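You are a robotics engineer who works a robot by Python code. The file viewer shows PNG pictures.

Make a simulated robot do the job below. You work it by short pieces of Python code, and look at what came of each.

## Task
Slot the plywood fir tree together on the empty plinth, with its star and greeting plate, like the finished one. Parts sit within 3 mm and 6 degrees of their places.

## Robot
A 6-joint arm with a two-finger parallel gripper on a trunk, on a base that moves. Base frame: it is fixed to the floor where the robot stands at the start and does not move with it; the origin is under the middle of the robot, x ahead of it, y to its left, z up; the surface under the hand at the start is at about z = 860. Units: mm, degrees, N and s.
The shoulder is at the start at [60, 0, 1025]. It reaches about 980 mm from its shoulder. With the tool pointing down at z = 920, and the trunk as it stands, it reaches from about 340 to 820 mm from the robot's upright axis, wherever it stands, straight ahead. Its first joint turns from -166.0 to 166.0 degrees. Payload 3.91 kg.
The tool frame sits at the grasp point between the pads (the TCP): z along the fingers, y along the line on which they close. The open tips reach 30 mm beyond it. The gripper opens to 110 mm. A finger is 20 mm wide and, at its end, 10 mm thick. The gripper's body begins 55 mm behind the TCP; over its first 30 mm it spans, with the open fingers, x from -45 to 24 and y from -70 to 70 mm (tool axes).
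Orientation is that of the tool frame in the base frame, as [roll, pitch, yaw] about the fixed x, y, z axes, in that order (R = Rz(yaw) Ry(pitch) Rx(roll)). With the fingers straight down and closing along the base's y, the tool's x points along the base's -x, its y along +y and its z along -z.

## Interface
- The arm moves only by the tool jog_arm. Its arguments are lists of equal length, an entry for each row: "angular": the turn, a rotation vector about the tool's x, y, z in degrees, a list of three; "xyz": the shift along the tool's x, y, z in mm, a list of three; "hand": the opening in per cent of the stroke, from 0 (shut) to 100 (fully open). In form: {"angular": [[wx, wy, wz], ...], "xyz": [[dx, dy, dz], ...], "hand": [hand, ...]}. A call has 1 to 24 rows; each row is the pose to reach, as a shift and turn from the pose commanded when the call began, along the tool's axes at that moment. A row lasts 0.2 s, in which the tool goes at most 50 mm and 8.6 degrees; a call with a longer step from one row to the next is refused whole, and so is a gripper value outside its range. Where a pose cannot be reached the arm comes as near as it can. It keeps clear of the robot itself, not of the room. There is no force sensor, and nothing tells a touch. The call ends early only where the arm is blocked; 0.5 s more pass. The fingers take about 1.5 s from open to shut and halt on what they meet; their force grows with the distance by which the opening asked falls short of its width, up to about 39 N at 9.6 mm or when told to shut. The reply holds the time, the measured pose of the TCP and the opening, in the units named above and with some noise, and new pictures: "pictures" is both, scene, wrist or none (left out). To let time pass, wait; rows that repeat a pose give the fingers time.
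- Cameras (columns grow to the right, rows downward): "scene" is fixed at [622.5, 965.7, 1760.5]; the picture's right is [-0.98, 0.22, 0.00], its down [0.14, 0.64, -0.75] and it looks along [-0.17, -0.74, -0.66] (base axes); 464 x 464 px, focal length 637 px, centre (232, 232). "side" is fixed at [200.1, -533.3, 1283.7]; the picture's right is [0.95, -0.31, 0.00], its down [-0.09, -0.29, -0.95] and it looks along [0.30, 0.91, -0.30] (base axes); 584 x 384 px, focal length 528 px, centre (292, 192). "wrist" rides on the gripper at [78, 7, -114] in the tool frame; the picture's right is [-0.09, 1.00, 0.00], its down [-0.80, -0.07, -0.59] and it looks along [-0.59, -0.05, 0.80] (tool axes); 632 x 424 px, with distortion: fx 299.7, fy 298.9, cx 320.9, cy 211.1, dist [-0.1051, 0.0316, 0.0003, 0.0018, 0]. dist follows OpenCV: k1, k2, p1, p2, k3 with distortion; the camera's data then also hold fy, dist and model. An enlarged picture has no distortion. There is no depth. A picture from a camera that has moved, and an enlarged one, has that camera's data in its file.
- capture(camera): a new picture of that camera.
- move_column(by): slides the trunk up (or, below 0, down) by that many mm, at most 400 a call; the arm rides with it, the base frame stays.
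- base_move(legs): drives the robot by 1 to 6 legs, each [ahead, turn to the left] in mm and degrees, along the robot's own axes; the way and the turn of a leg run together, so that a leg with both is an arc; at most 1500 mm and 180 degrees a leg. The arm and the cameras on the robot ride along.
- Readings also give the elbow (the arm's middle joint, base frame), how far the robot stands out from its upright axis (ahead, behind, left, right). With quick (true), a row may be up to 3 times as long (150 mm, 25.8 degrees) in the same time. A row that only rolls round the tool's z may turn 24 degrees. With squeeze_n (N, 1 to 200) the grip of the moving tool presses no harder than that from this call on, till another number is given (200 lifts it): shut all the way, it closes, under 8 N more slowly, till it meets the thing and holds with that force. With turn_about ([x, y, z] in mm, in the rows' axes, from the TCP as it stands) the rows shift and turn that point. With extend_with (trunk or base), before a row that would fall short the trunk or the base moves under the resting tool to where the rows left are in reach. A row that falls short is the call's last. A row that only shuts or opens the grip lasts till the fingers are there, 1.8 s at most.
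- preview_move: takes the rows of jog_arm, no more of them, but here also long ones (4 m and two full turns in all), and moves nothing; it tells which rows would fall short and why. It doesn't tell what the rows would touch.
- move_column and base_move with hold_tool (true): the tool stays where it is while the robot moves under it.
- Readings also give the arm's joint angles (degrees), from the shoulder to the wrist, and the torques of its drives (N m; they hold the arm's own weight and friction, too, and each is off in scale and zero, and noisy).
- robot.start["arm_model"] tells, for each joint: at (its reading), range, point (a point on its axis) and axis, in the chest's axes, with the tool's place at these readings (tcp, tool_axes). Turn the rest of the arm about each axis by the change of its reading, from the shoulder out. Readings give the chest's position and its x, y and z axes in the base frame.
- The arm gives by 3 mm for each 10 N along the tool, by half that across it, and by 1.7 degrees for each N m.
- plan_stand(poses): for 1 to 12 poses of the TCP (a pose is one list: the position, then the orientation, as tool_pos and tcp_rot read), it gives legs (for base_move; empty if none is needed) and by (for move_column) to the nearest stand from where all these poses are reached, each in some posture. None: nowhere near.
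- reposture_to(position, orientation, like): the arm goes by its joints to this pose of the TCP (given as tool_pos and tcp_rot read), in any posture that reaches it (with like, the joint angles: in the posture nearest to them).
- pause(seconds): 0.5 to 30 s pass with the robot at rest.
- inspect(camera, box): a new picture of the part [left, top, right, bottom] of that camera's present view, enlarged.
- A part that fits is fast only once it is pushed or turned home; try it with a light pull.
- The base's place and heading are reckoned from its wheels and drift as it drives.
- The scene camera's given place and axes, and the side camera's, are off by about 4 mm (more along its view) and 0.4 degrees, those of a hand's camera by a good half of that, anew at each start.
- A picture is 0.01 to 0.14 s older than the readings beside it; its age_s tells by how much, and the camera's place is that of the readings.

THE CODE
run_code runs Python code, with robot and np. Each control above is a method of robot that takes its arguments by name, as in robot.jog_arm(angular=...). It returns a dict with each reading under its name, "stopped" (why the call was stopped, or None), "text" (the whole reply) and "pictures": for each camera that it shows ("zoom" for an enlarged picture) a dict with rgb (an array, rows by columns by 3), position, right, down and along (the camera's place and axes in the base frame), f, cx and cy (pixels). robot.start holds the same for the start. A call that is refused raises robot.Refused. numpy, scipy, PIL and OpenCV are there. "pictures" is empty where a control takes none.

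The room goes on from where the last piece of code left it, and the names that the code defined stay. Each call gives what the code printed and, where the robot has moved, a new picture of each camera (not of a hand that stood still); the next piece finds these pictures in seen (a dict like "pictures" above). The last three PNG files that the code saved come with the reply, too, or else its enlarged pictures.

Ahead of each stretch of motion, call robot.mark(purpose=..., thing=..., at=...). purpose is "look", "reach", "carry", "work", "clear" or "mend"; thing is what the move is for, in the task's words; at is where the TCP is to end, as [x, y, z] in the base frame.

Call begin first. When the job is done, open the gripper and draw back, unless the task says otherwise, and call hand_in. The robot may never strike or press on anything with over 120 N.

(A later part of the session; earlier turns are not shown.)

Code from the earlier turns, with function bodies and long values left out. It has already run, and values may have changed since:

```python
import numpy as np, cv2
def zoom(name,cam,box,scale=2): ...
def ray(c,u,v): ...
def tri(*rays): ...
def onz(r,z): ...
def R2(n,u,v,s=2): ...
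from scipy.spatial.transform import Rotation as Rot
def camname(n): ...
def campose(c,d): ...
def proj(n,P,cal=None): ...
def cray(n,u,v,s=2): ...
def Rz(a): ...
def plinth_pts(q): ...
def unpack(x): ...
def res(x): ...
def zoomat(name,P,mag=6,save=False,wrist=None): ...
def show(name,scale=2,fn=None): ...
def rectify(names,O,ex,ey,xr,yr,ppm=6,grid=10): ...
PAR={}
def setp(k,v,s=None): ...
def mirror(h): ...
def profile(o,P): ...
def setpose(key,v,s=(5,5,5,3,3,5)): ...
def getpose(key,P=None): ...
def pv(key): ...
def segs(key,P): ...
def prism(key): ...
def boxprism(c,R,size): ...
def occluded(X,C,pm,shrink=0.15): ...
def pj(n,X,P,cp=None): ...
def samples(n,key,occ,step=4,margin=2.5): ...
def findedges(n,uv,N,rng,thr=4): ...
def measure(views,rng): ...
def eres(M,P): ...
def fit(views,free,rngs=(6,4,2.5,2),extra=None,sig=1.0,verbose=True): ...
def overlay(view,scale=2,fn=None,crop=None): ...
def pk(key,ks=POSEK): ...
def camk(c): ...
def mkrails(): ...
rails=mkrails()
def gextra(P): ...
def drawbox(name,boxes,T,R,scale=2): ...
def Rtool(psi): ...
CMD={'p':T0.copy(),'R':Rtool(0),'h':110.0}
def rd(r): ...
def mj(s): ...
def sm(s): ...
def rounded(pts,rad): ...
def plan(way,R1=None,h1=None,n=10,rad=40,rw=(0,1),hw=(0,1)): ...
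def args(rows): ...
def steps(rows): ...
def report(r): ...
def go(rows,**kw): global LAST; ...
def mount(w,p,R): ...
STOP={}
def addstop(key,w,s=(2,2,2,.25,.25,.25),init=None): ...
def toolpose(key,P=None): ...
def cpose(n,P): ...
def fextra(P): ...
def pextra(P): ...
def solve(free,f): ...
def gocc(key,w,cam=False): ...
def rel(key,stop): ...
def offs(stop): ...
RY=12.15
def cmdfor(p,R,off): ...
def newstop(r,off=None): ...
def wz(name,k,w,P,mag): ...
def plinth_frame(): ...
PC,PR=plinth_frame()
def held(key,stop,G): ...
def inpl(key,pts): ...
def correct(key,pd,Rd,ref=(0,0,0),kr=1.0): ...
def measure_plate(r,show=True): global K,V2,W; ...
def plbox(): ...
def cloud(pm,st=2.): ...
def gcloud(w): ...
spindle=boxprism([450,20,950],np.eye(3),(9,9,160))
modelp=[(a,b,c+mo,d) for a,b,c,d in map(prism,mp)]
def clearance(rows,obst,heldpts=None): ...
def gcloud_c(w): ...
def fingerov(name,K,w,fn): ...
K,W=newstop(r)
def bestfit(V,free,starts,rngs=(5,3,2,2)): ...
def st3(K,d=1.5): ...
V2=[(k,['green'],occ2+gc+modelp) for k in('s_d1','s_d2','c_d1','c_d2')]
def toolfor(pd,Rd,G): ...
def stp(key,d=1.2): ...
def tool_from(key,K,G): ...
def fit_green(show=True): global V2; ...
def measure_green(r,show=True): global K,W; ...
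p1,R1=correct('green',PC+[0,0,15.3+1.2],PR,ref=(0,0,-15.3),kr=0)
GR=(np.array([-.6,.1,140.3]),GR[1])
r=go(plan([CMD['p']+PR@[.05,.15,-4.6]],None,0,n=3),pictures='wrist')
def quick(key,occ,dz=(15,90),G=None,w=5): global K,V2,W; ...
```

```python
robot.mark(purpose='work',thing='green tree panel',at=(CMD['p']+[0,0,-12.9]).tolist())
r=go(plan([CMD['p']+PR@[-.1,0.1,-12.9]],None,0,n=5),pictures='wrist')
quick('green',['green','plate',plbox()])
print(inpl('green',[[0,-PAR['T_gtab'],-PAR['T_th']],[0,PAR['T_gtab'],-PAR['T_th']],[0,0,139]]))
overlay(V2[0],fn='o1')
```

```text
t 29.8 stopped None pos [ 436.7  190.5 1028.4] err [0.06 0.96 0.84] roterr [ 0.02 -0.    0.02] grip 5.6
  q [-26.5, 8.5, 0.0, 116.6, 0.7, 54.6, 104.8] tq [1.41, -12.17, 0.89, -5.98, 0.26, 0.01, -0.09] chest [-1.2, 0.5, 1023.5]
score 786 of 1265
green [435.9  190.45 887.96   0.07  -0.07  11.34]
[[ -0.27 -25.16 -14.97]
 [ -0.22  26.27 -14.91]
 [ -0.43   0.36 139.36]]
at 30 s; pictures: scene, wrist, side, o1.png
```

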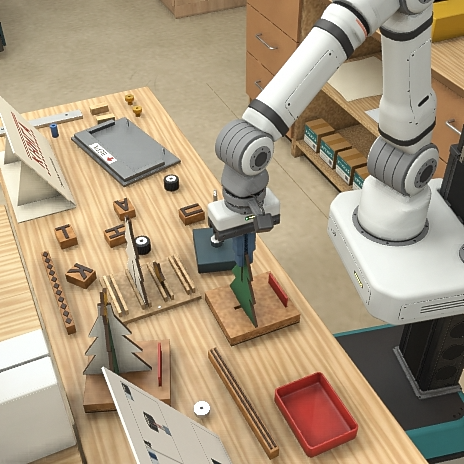

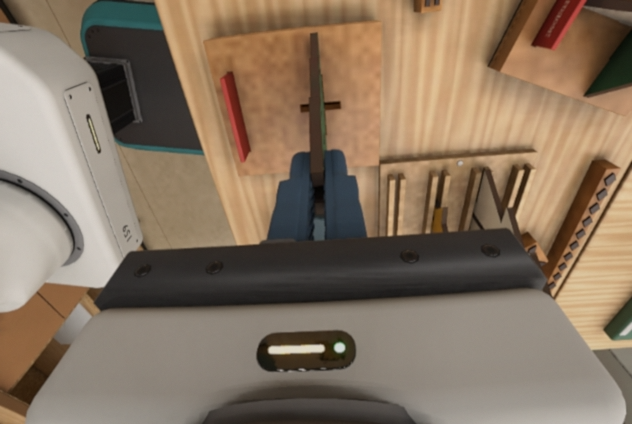

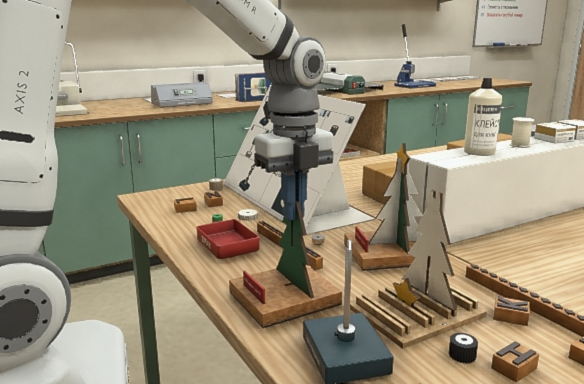

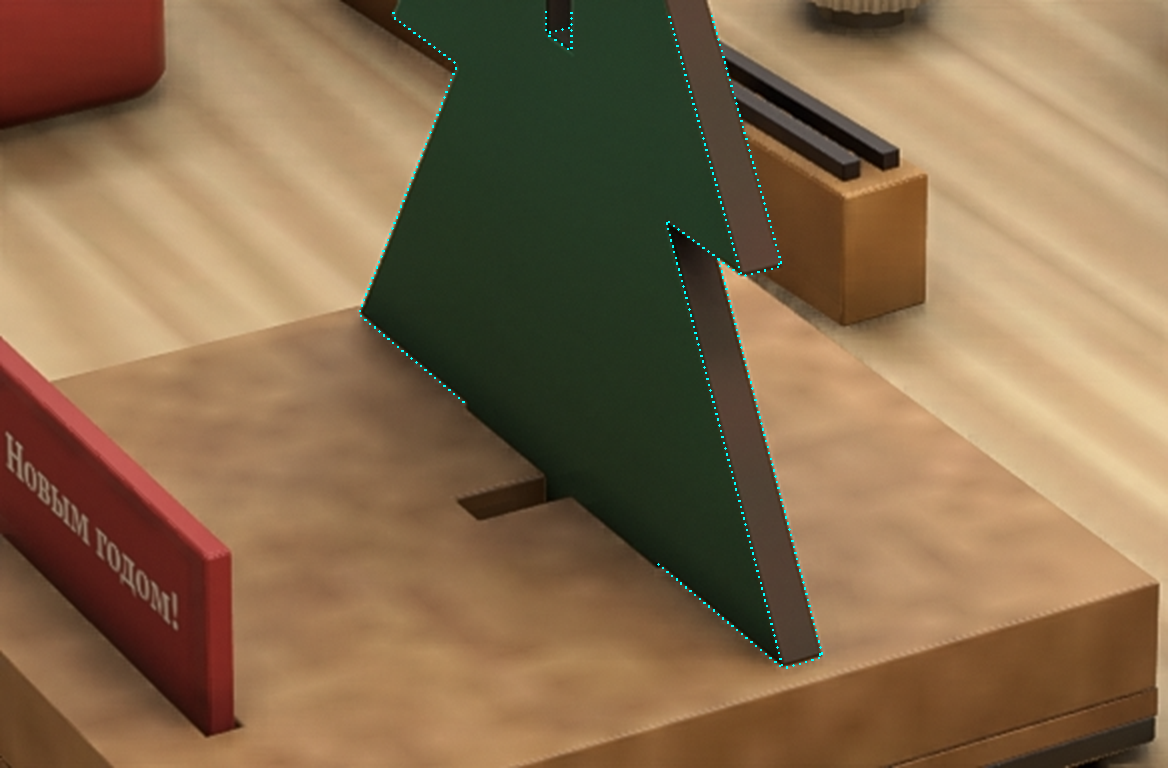

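```python
OFF=(np.array([-1.4,.8,0.3]),np.array([0.05,-.15,.1]))
pw=pv('white')[:3];WZ=173.8
tp_,tR_=cmdfor(pw+[0,0,WZ+31],Rtool(RY-90),OFF)
p0=CMD['p'].copy()
robot.mark(purpose='clear',thing='green tree panel',at=p0.tolist())
r=go([(CMD['p'],CMD['R'],24)])
assert r['grip_width']>15
rows=plan([np.r_[p0[:2],1120],np.r_[tp_[:2],1125],tp_],tR_,22,n=13,rad=[42,30],rw=(.3,.8),hw=(.5,.8))
rows=[(a,b,24) for a,b,c in rows]
print(steps(rows));clearance(rows,{'white':[prism('white')],'green':[prism('green')]})
robot.mark(purpose='reach',thing='white tree panel',at=(tp_-[0,0,31]).tolist())
r=go(rows,pictures='wrist')
K,W=newstop(r);g=gocc(K,24)
rk=['white','star'];occ2=rk+rails
V=[(wz('w_d1',K,W,pw+[0,10,115],3),rk,occ2+g),(wz('w_d2',K,W,pv('star')[:3]+[0,10,10],4),rk,occ2+g),(wz('w_d3',K,W,PC+[0,0,90],2.5),['green'],['green']+g)]
zoomat('s_g1',PC+[0,0,30]);zoomat('s_g2',PC+[0,0,110]);zoomat('c_g1',PC+[0,0,30]);zoomat('c_g2',PC+[0,0,110])
VG=[(k,['green'],['green','plate',plbox()]) for k in('s_g1','s_g2','c_g1','c_g2')]
bestfit(VG,pk('green'),stp('green')[:1]);print(pv('green'),inpl('green',[[0,0,0],[0,0,139]]))
bestfit(V,camk(K),st3(K))
print('white in tool',rel('white',K)[0]);print('top',rel('white',K)[0]+rel('white',K)[1]@[0,0,154]);print('true - cmd',offs(K))
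overlay(V[0],fn='o1')
zoomat('s_d1',pw+[0,0,165]);zoomat('c_d1',pw+[0,0,165]);fingerov('s_d1',K,24,'o2');fingerov('c_d1',K,24,'o3')
```

```text
t 30.5 stopped None pos [ 435.8  191.4 1026.1] err [-0.84  1.86 -1.46] roterr [ 0.04 -0.1   0.02] grip 23.4
  q [-26.5, 8.5, 0.0, 116.8, 0.7, 54.4, 104.8] tq [1.13, -13.3, 0.93, -7.16, 0.19, 0.03, -0.11] chest [-1.0, 0.6, 1023.4]
(np.float64(35.34715874597364), np.float64(0.22834682421093794))
white [99 99 99 99 99 99 92 63 45 41 30 18 14]
green [ 9  9  9 28 51 64 78 99 99 99 99 99 99]
t 33.6 stopped None pos [ 622.3   90.9 1091.6] err [ 0.67 -1.25 -1.  ] roterr [-0.11  0.12  0.15] grip 23.4
  q [-9.2, 25.4, 0.0, 81.7, -0.2, 73.2, 87.0] tq [0.71, -19.24, 0.89, -8.3, 0.21, -0.05, -0.05] chest [-0.8, 0.6, 1023.4]
score 926 of 1518
[435.91 190.46 887.9   -0.07  -0.01  11.33] [[ -0.25   0.54   0.3 ]
 [ -0.27   0.71 139.3 ]]
score 701 of 1122
white in tool [  2.26   2.29 204.54]
top [ 1.38  1.3  50.55]
true - cmd (array([-2.25, -0.44,  0.06]), array([-0.36,  0.11,  0.33]))
at 34 s; pictures: scene, wrist, side, o1.png, o2.png, o3.png
```

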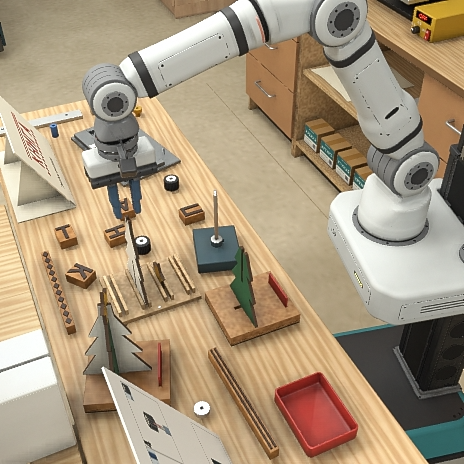

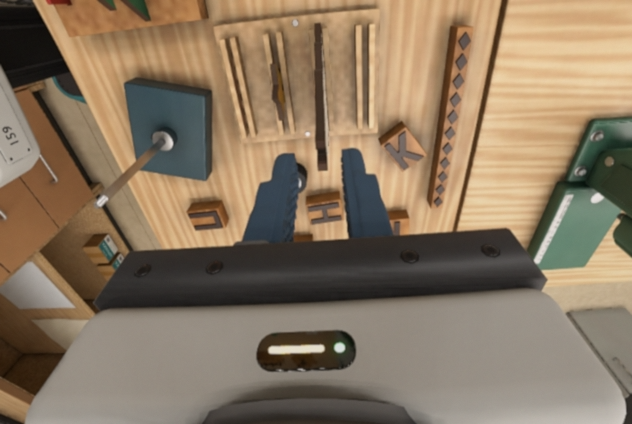

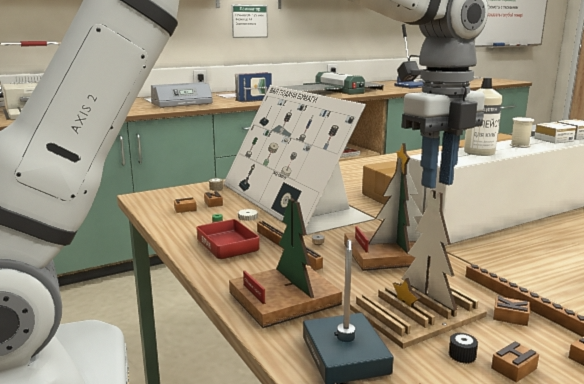

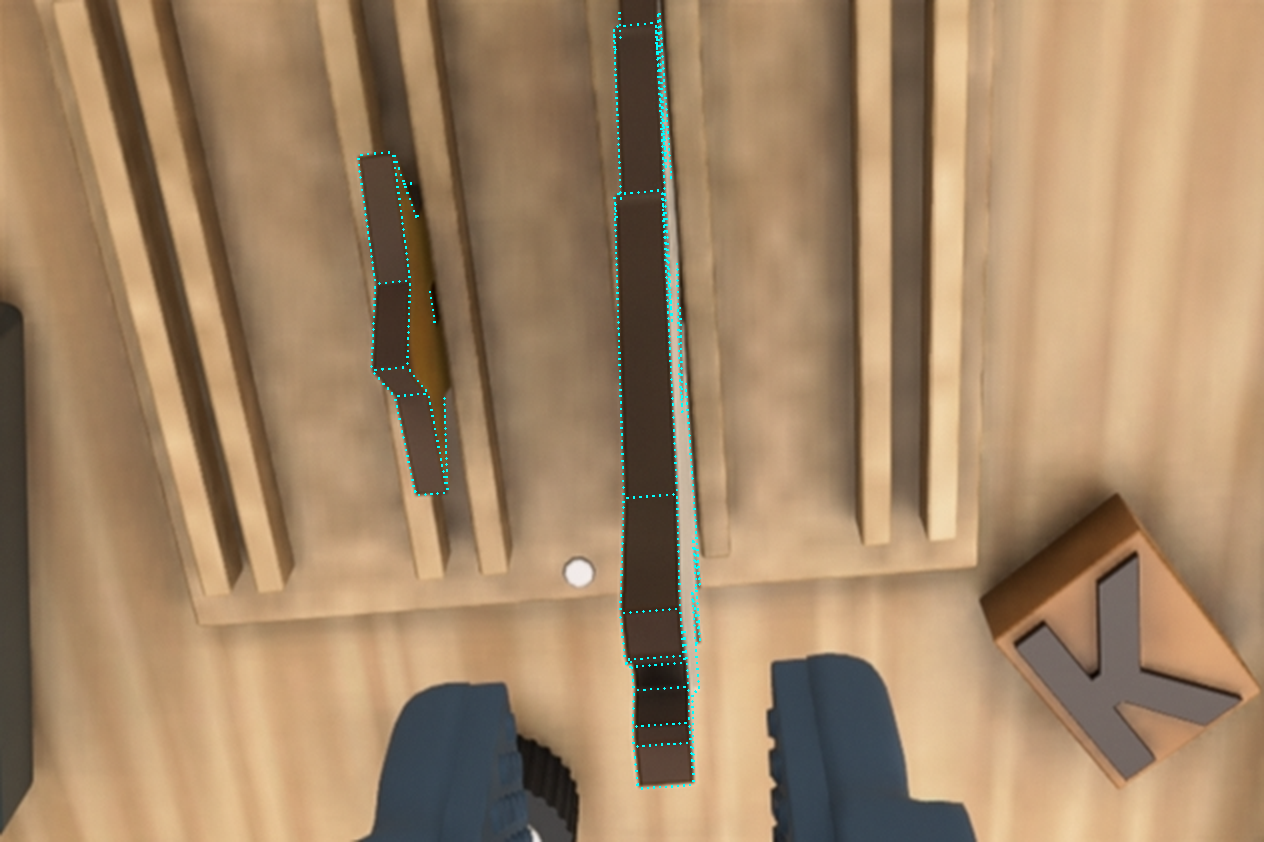

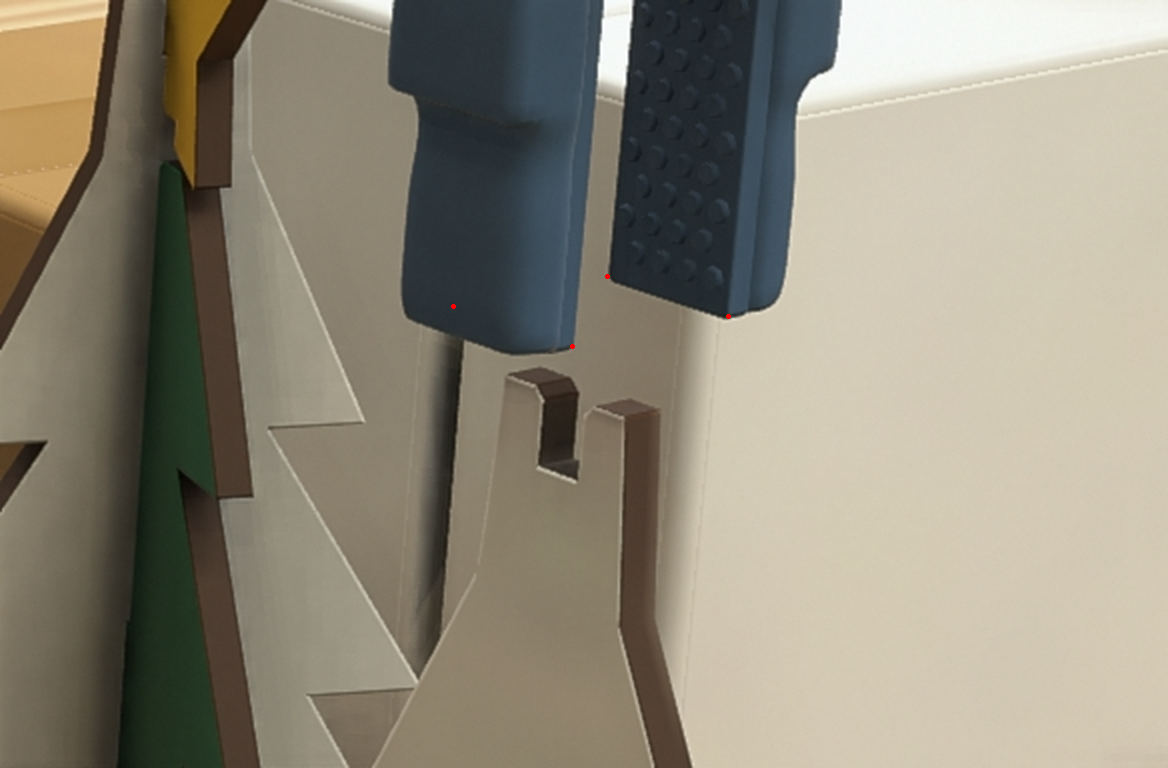

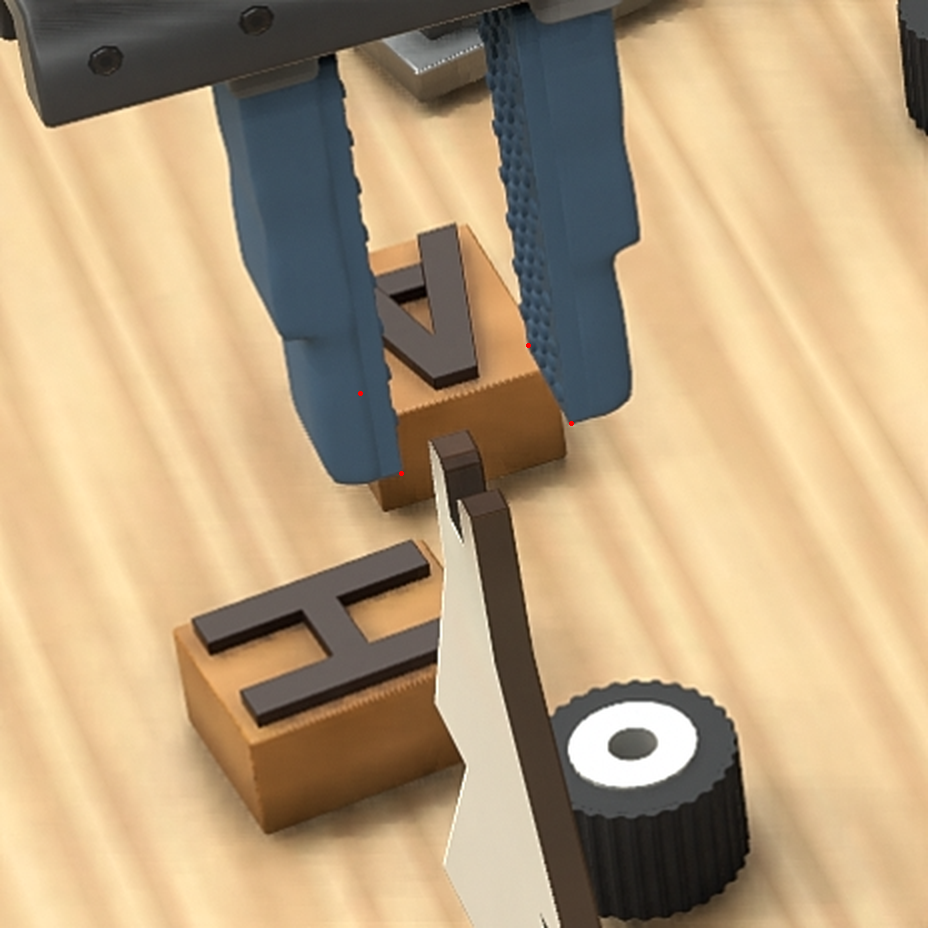

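```python
OFF=(np.array([-2.0,0.0,0.25]),np.array([-.2,.05,.27]))
tp_,tR_=cmdfor(pw+[0,0,WZ],Rtool(RY-90),OFF)
rows=plan([np.r_[tp_[:2],CMD['p'][2]-10],tp_],tR_,18,n=5,rad=6)
rows+=[(tp_,tR_,8),(tp_,tR_,0),(tp_,tR_,0)]
r=go(rows,pictures='wrist')
GR0=(np.array([0,0,WZ]),np.array([[0,1.,0],[1,0,0],[0,0,-1]]))
K,W=newstop(r);gc=gocc(K,5,True)
V2=[]
for i,z in enumerate((40,120)):
    for c in 'sc': zoomat(f'{c}_e{i}',pw+[0,0,z]);V2.append((f'{c}_e{i}',['white'],occ2+gc+modelp))
setpose('white',pv('white'));bestfit(V2,pk('white'),stp('white',.8));print(pv('white'))
g=gocc(K,5)
V=[(wz('w_d1',K,W,pw+[0,10,110],3),rk,occ2+g),(wz('w_d2',K,W,pv('star')[:3]+[0,10,10],4),rk,occ2+g),(wz('w_d3',K,W,PC+[0,0,90],2.5),['green'],['green']+g)]
bestfit(V,camk(K),st3(K,1),rngs=(4,3,2))
G=rel('white',K);print('white in tool',G[0],np.degrees(Rot.from_matrix(G[1]@GR0[1]).as_rotvec()),'true - cmd',offs(K))
overlay(V[0],fn='o1');overlay(V2[2],fn='o2')
```

```text
t 36.1 stopped None pos [ 622.9   92.1 1062. ] err [ 0.67 -0.85  0.35] roterr [ 0.06 -0.2   0.12] grip 5.7
  q [-9.2, 26.4, 0.0, 85.1, 0.2, 68.4, 87.1] tq [1.06, -19.58, 0.81, -7.83, 0.11, 0.02, -0.08] chest [-1.0, 0.5, 1023.5]
score 1053 of 1434
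[620.26  92.93 888.06  -0.02  -0.05  12.15]
score 732 of 1085
white in tool [  0.06  -0.36 174.01] [ 0.11 -0.14  0.03] true - cmd (array([-2.  , -0.45,  0.42]), array([-0.05, -0.08,  0.3 ]))
at 36 s; pictures: scene, wrist, side, o1.png, o2.png
```

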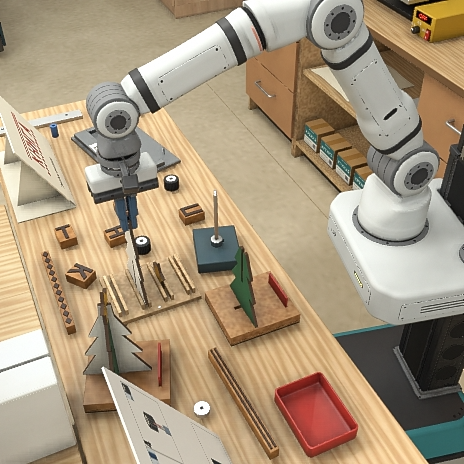

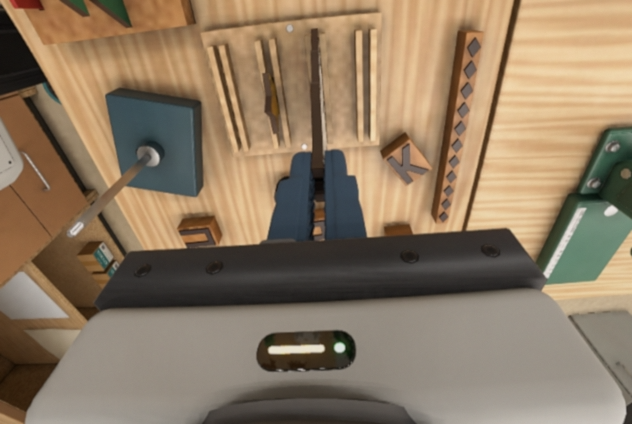

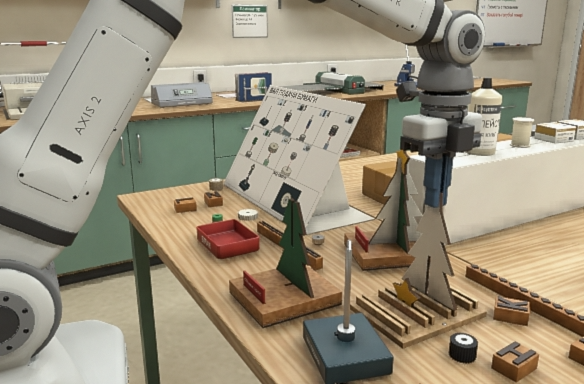

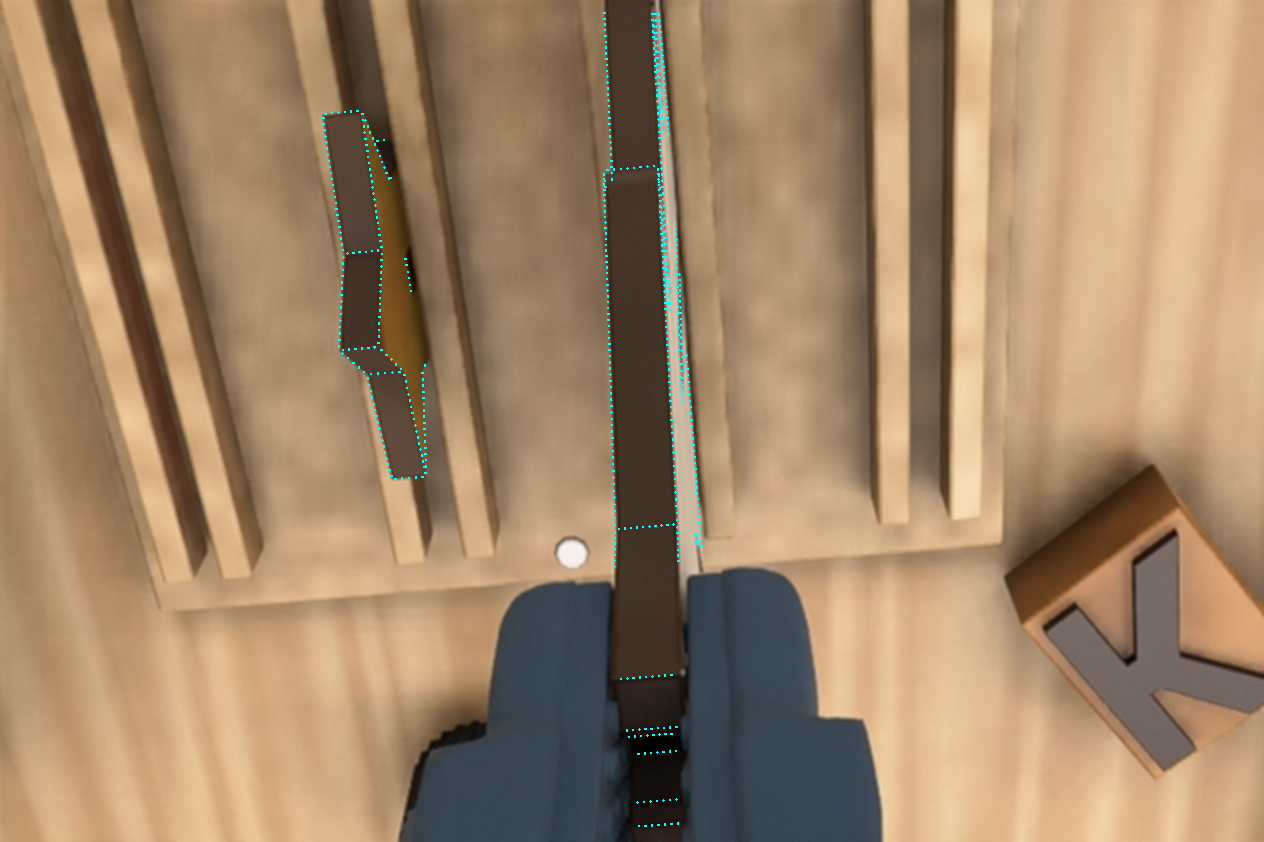

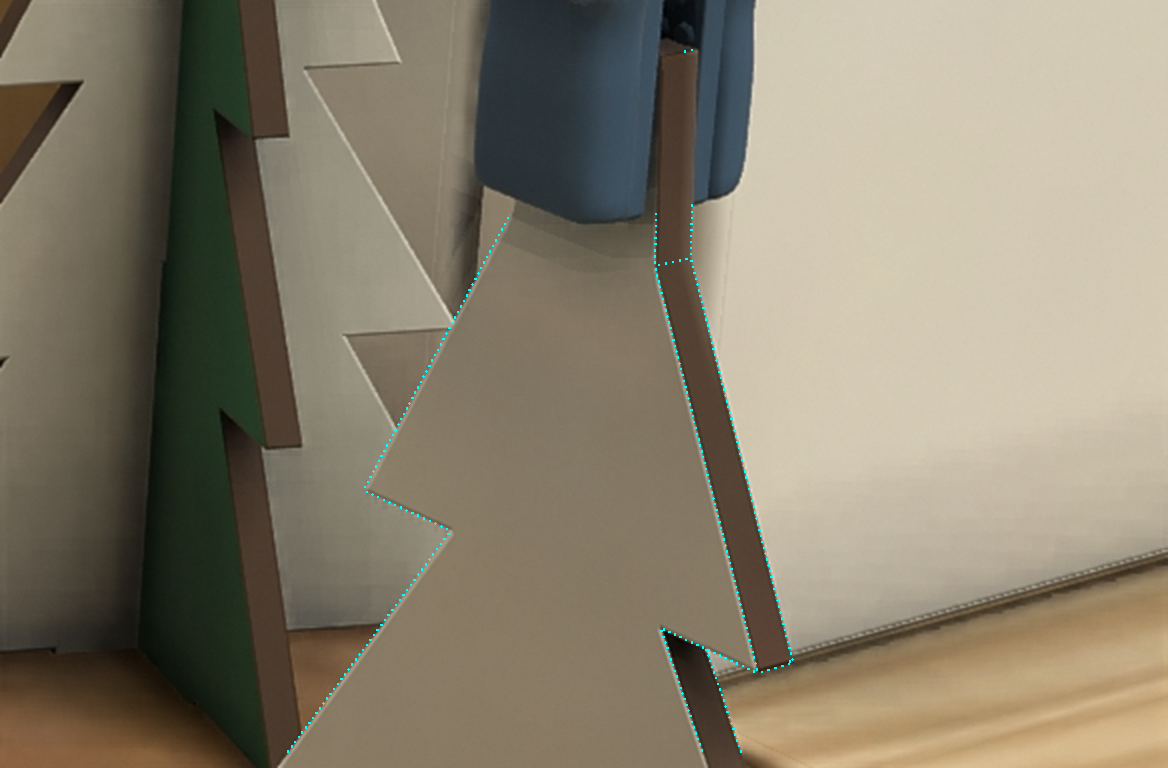

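```python
GR=(np.array([0.06,-0.1,174.0]),rel('white',K)[1])
HP=cloud(prism('white'));p,R=toolpose(K);HP=(HP-p)@R
OFFw=(np.array([-1.,-.5,-.3]),np.array([-.15,0,.2]))
RW=Rz(PAR['pl_yaw']+90);WC=PC+PR@[-.15,.35,0]
tp_,tR_=cmdfor(*toolfor(np.r_[WC[:2],887.95+138.9+15.3+7],RW,GR),OFFw)
p0=CMD['p'].copy()
rows=plan([np.r_[p0[:2],p0[2]+130],np.r_[p0[:2]+(tp_-p0)[:2]*.5,tp_[2]+28],np.r_[tp_[:2],tp_[2]+28],tp_],tR_,0,n=24,rad=[65,50,24],rw=(.24,.94))
print(steps(rows),tp_,Rot.from_matrix(tR_).as_euler('xyz',degrees=True))
clearance(rows,{'green':[prism('green')],'star':[prism('star')],'rails':rails,'spindle':[spindle],'model':modelp},HP)
print(np.array([r_[0] for r_ in rows]))
print(robot.preview_move(**args(rows))['text'])
```

```text
(np.float64(22.47177787432058), np.float64(7.954686403949385)) [ 437.56  190.66 1223.45] [ 179.75   -0.11 -168.78]
green [99 99 99 99 99 99 99 99 99 99 99 97 79 64 54 50 46 38 36 32 23 15 10  8]
star [38 38 38 39 39 39 41 48 60 75 89 99 99 99 99 99 99 99 99 99 99 99 99 99]
rails [ 1  1  1  6 18 33 50 68 88 99 99 99 99 99 99 99 99 99 99 99 99 99 99 99]
spindle [99 99 99 99 99 99 99 99 99 99 99 99 99 99 99 99 99 99 99 99 99 99 99 99]
model [95 95 96 97 99 99 99 99 99 99 99 99 99 99 99 99 99 99 99 99 99 99 99 99]
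[[ 622.23   92.95 1063.47]
 [ 622.23   92.95 1068.74]
 [ 622.23   92.95 1077.14]
 [ 622.23   92.95 1088.35]
 [ 622.23   92.95 1102.06]
 [ 622.23   92.95 1117.97]
 [ 621.99   93.07 1135.75]
 [ 619.74   94.27 1154.91]
 [ 614.29   97.15 1174.53]
 [ 604.85  102.14 1193.18]
 [ 591.5   109.21 1209.33]
 [ 575.19  117.84 1222.11]
 [ 557.76  127.06 1232.88]
 [ 539.67  136.63 1241.35]
 [ 521.35  146.33 1247.18]
 [ 503.38  155.84 1250.43]
 [ 486.31  164.87 1251.44]
 [ 470.59  173.19 1251.45]
 [ 456.53  180.62 1251.37]
 [ 445.06  186.7  1247.5 ]
 [ 439.13  189.83 1238.74]
 [ 437.65  190.61 1230.54]
 [ 437.56  190.66 1225.27]
 [ 437.56  190.66 1223.45]]
every row is in reach
at 36 s; pictures: scene, wrist, side
```

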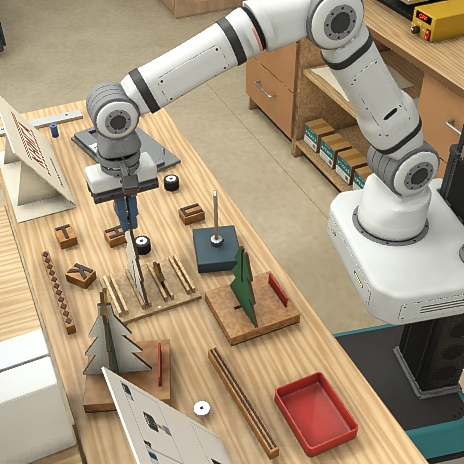

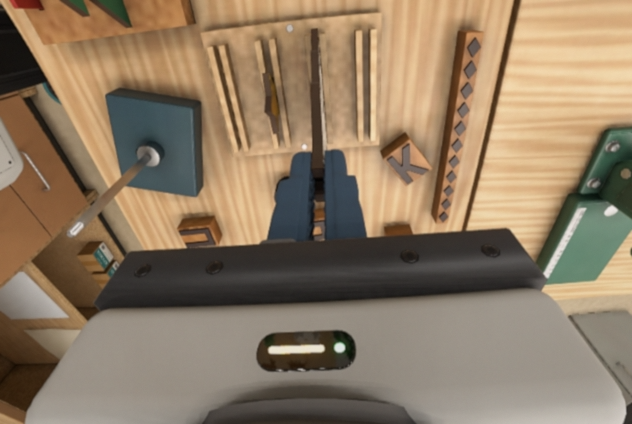

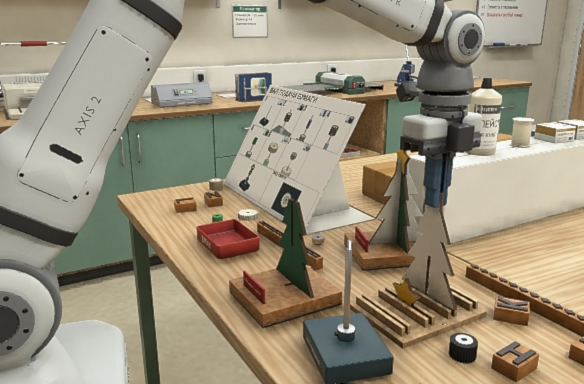

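```python
robot.mark(purpose='carry',thing='white tree panel',at=(tp_-[0,0,161]).tolist())
r=go(rows,pictures='wrist')
OFF=OFFw
def ing(pts,key='white',ref='green'):
    p,R=getpose(key);q,Q=getpose(ref);return (np.atleast_2d(pts)@R.T+p-q)@Q
def measure_white(r,zs=None,show=True,d=1.5):
    global K,W,V2
    K,W=newstop(r);held('white',K,GR);p=pv('white')[:3];gc=gocc(K,5,True);V2=[]
    zs=zs or sorted({930.,1010.,max(p[2]+35,1010.),p[2]+115})
    oc=['white','green','plate',plbox()]+gc
    for i,z in enumerate(zs):
        for c in 'sc': zoomat(f'{c}_f{i}',[p[0],p[1],z]);V2.append((f'{c}_f{i}',['white','green'],oc))
    setpose('green',pv('green'))
    bestfit([(a,['white'],c) for a,b,c in V2],pk('white'),stp('white',d),rngs=(6,4,2,2))
    fit(V2,pk('white')+pk('green'),rngs=(4,2,2))
    whitereport()
def whitereport():
    print('white',pv('white'),'green',pv('green'))
    print('white axis (bottom, slot top, top) in plinth',inpl('white',[[0,0,-15.3],[0,0,63.7],[0,0,164.7]]).round(2).tolist())
    print('green axis (base, slot bottom, top) in plinth',inpl('green',[[0,0,0],[0,0,63.6],[0,0,138.9]]).round(2).tolist())
measure_white(r)
overlay(V2[2],fn='o1');overlay(V2[3],fn='o2')
g=gocc(K,5);tool_from('white',K,GR);wz('w_f1',K,W,PC+[0,0,139],4);overlay(('w_f1',['white','green','plinth'],['white','green','plate']+g),fn='o3')
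```

```text
t 41.2 stopped None pos [ 437.8  190.9 1223. ] err [ 0.24  0.24 -0.45] roterr [-0.17  0.06 -0.22] grip 5.7
  q [-26.7, 2.0, 0.0, 93.0, 0.1, 85.1, 15.7] tq [0.89, -11.5, 0.83, -8.12, 0.11, -0.02, -0.03] chest [-1.1, 0.5, 1023.4]
score 1600 of 2626
s_f0/green n361 m0.39; c_f0/green n454 m0.11; s_f1/white n243 m0.23; s_f1/green n341 m0.44; c_f1/white n401 m0.22; c_f1/green n331 m0.12; s_f2/white n619 m0.27; c_f2/white n687 m0.20; c_f2/green n95 m0.18; s_f3/white n266 m0.35; c_f3/white n410 m0.19
white [ 436.91  190.59 1048.18    0.05    0.11  100.97] green [435.91 190.48 887.89  -0.05  -0.01  11.32]
white axis (bottom, slot top, top) in plinth [[0.74, 0.45, 145.28], [0.81, 0.59, 224.28], [0.91, 0.78, 325.28]]
green axis (base, slot bottom, top) in plinth [[-0.25, 0.56, 0.29], [-0.26, 0.62, 63.89], [-0.27, 0.68, 139.19]]
at 41 s; pictures: scene, wrist, side, o1.png, o2.png, o3.png
```

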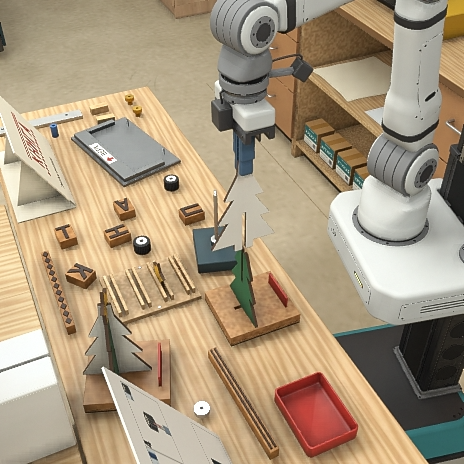

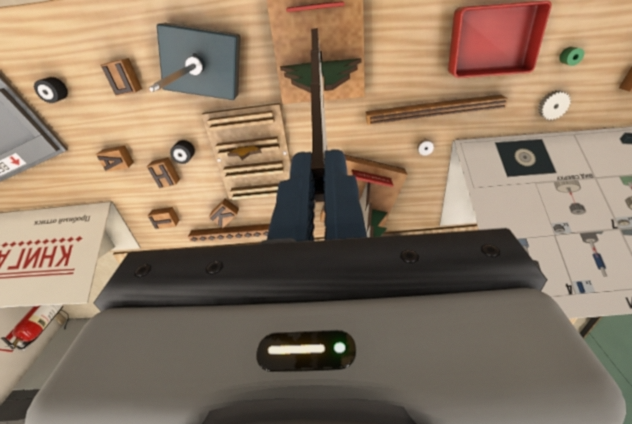

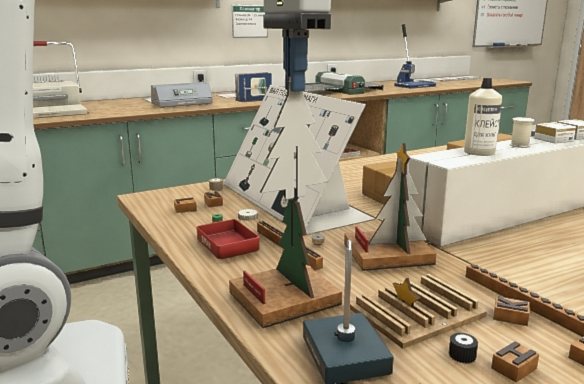

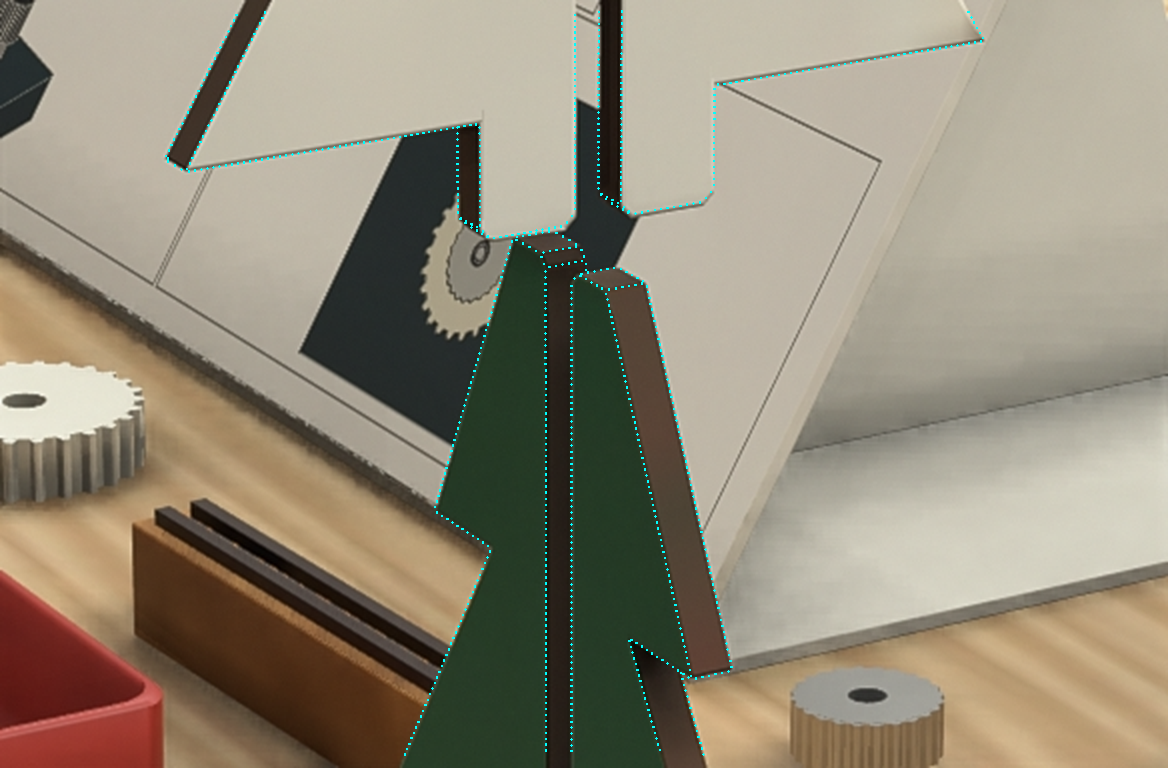

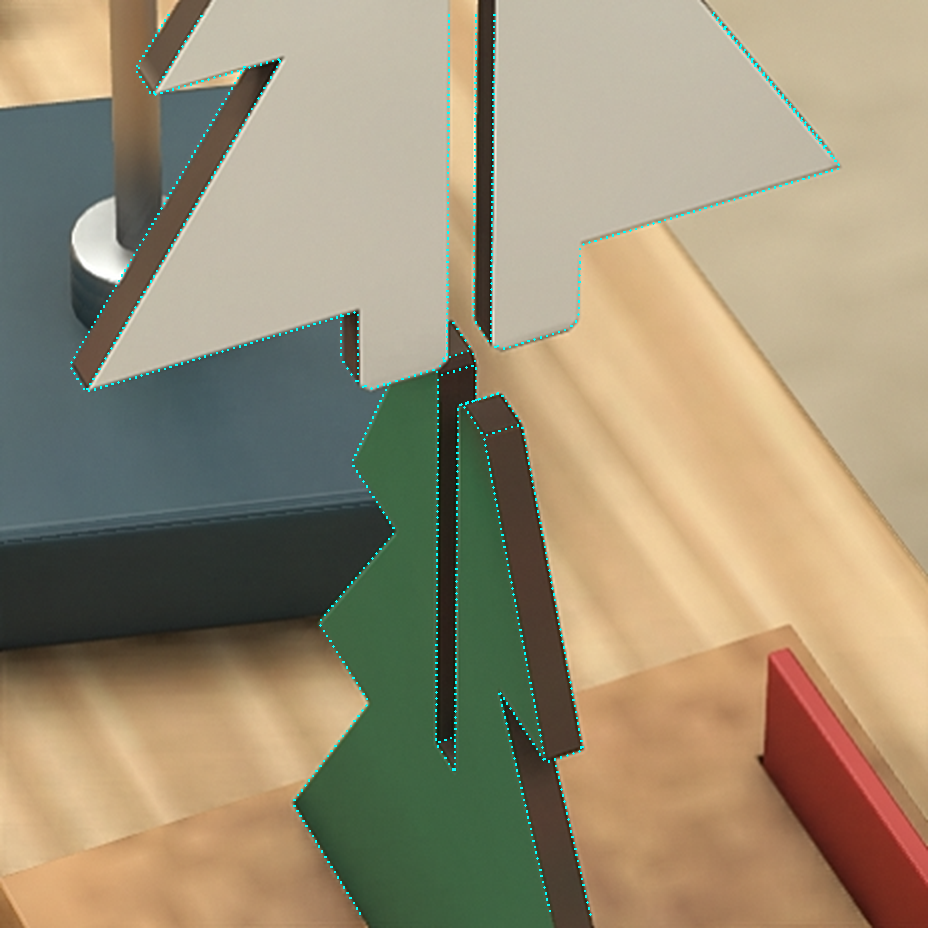

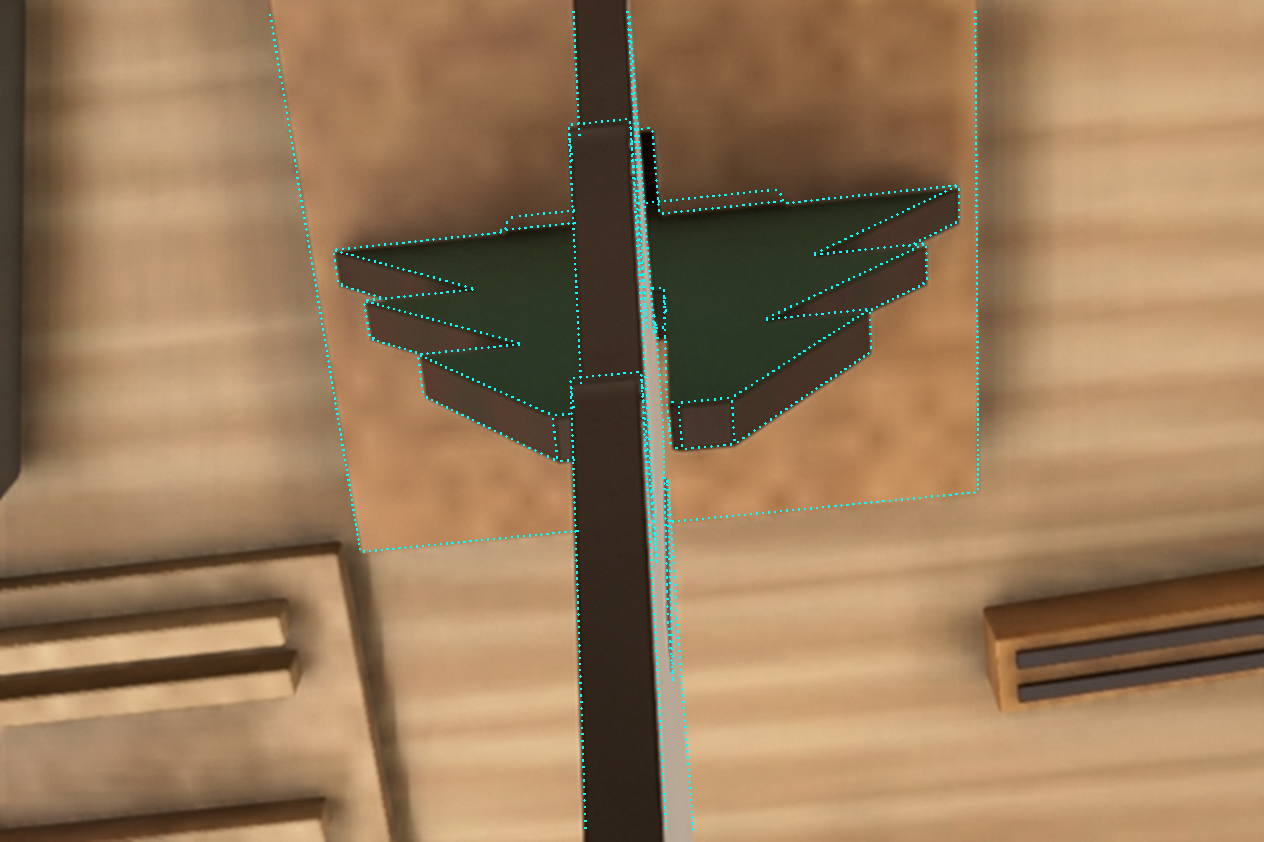

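```python
OFF=offs(K)
def white_to(u,v,lift,kr=1.,ref=(0,0,20)):
    p,R=getpose('white');Rd=Rot.from_rotvec([0,0,Rot.from_matrix(RW@R.T).as_rotvec()[2]]).as_matrix()@R
    ref=np.array(ref,float);pd=PC+PR@[u,v,0.35+lift+ref[2]]-Rd@ref
    return correct('white',pd,Rd,ref=ref,kr=kr)
p1,R1=white_to(-.2,.55,83)
print(p1-CMD['p'])
p0=CMD['p'].copy()
rows=[(np.r_[(p0+(p1-p0)*.6)[:2],p0[2]-.7],R1,0),(np.r_[p1[:2],p0[2]-2.5],R1,0)]
for f in [5.5,9.5,15,23,33,45,57,67,73.5]: rows.append((np.r_[p1[:2],p0[2]-f],R1,0))
rows.append((p1,R1,0))
r=go(rows,pictures='wrist')
measure_white(r)
overlay(V2[0],fn='o1');overlay(V2[2],fn='o2')
```

```text
[ -0.96  -0.15 -77.23]
t 43.9 stopped None pos [ 436.9  190.4 1145.8] err [ 0.3  -0.12 -0.42] roterr [-0.17  0.06 -0.05] grip 5.7
  q [-26.8, 2.9, 0.0, 104.1, 0.2, 73.2, 15.3] tq [1.65, -11.09, 0.84, -8.11, 0.06, 0.0, -0.13] chest [-1.0, 0.6, 1023.4]
score 1397 of 2210
s_f0/white n168 m0.45; s_f0/green n319 m0.30; c_f0/white n315 m0.10; c_f0/green n370 m0.13; s_f1/white n478 m0.35; s_f1/green n204 m0.26; c_f1/white n572 m0.16; c_f1/green n237 m0.15; s_f2/white n280 m0.28; c_f2/white n396 m0.20; c_f2/green n51 m0.22
white [435.7  190.77 971.09   0.08   0.08 101.48] green [435.91 190.43 887.86  -0.05   0.    11.33]
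white axis (bottom, slot top, top) in plinth [[-0.42, 0.87, 68.19], [-0.31, 0.98, 147.19], [-0.18, 1.13, 248.19]]
green axis (base, slot bottom, top) in plinth [[-0.26, 0.51, 0.26], [-0.25, 0.57, 63.86], [-0.25, 0.63, 139.16]]
at 44 s; pictures: scene, wrist, side, o1.png, o2.png
```

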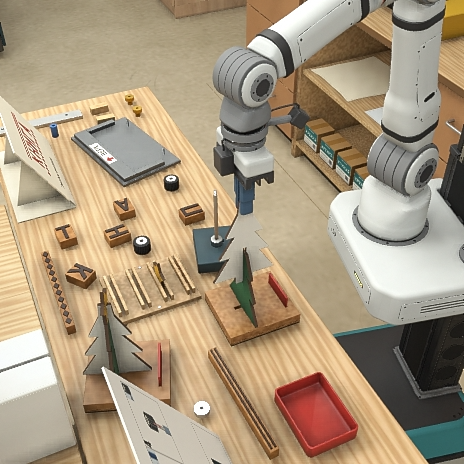

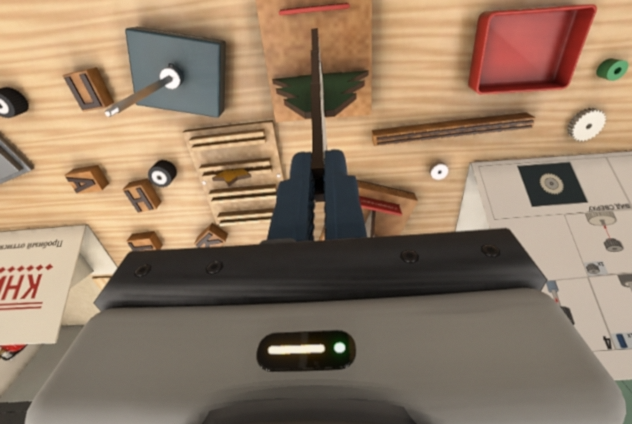

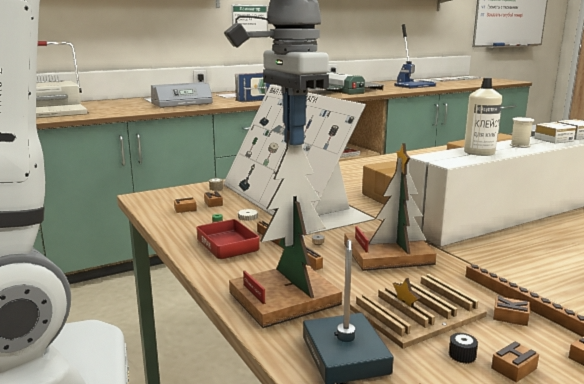

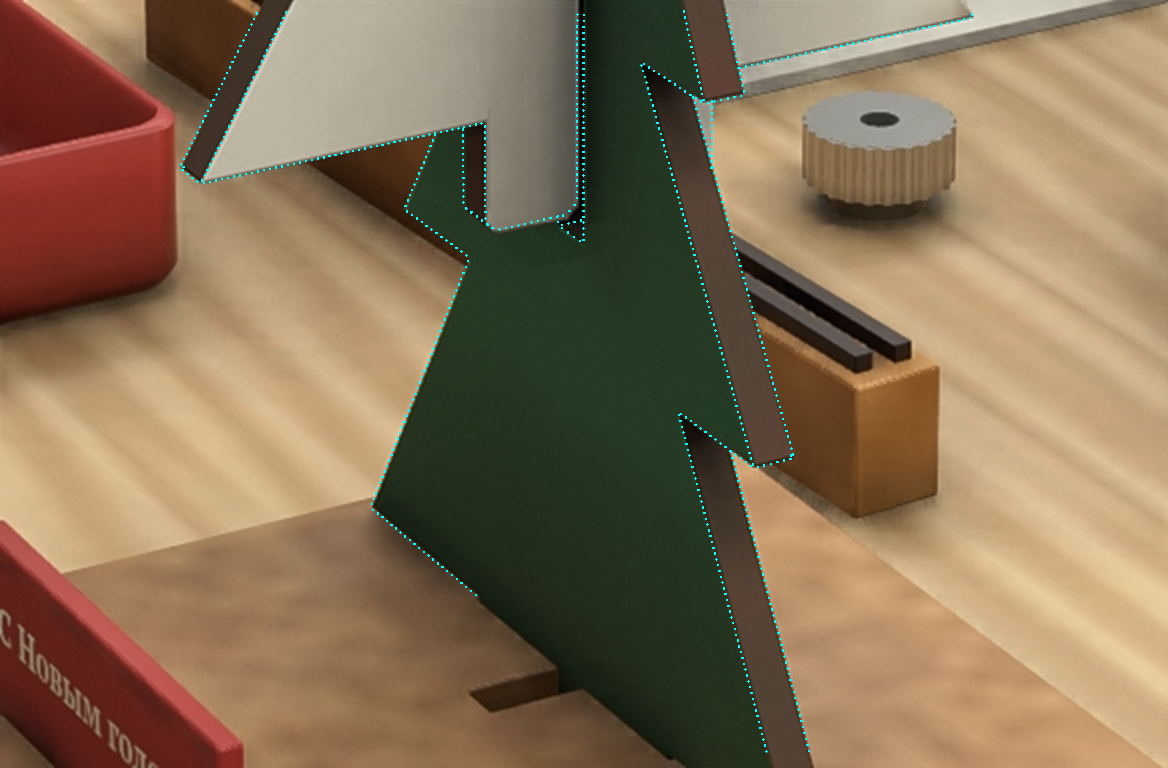

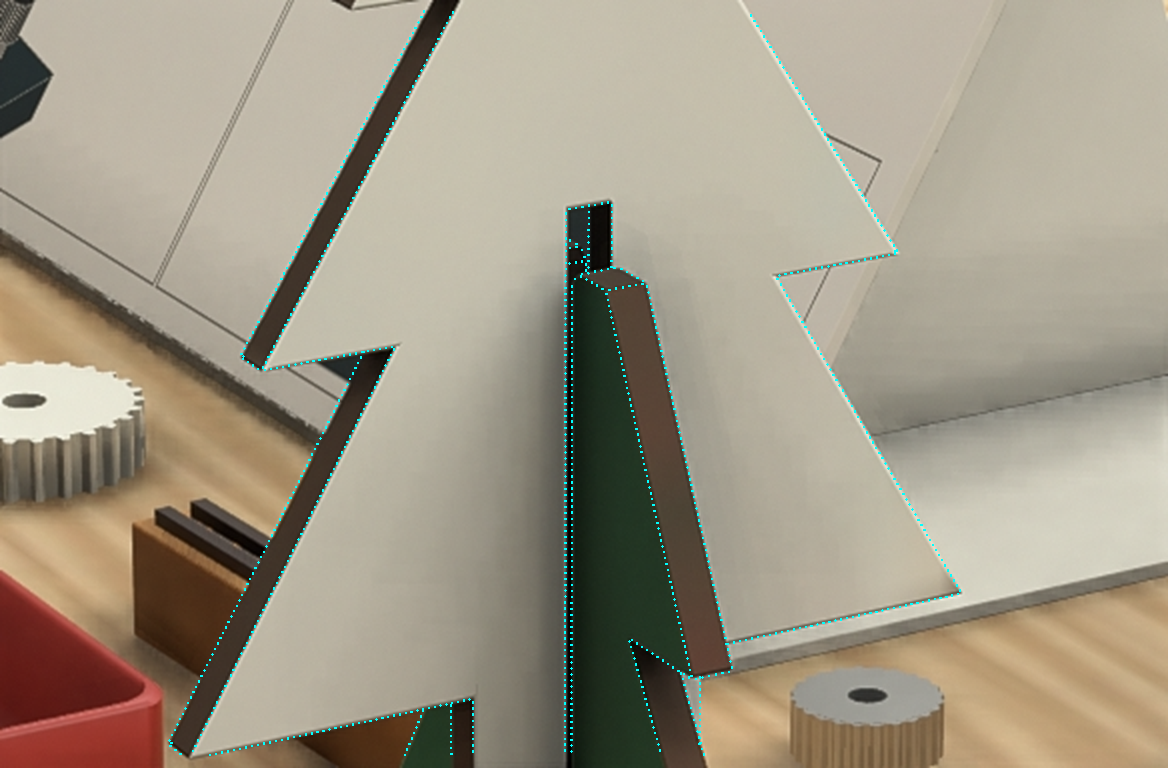

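```python
tool_from('white',K,GR);OFF=offs(K)
p1,R1=white_to(-.2,.35,17.5,kr=0)
print(p1-CMD['p'])
p0=CMD['p'].copy()
rows=[]
for f in [1,3.5,6.5,10,15,23,33,44,54,61]: rows.append((np.r_[p1[:2],p0[2]-f],R1,0))
rows.append((p1,R1,0))
r=go(rows,pictures='wrist')
measure_white(r,zs=[915,1000])
overlay((V2[0][0],['white','green','plinth'],V2[0][2]),fn='o1');overlay((V2[1][0],['white','green','plinth'],V2[1][2]),fn='o2')
```

```text
[  0.28  -0.53 -65.64]
t 46.5 stopped None pos [ 436.4  190.5 1080.3] err [-0.48  0.51 -0.28] roterr [-0.19  0.16 -0.05] grip 5.7
  q [-26.7, 5.5, 0.0, 111.3, 0.2, 63.4, 15.2] tq [0.92, -12.85, 0.8, -8.03, 0.09, 0.14, -0.07] chest [-0.9, 0.6, 1023.4]
score 1131 of 1622
s_f0/white n384 m0.21; s_f0/green n244 m0.35; c_f0/white n457 m0.14; c_f0/green n312 m0.13; s_f1/white n317 m0.13; s_f1/green n222 m0.32; c_f1/white n463 m0.13; c_f1/green n213 m0.13
white [436.01 190.49 907.28   0.05   0.04 101.64] green [435.9  190.57 887.94  -0.03   0.01  11.37]
white axis (bottom, slot top, top) in plinth [[-0.16, 0.54, 4.38], [-0.09, 0.59, 83.38], [0.01, 0.67, 184.38]]
green axis (base, slot bottom, top) in plinth [[-0.24, 0.65, 0.34], [-0.23, 0.68, 63.94], [-0.21, 0.72, 139.24]]
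at 46 s; pictures: scene, wrist, side, o1.png, o2.png
```

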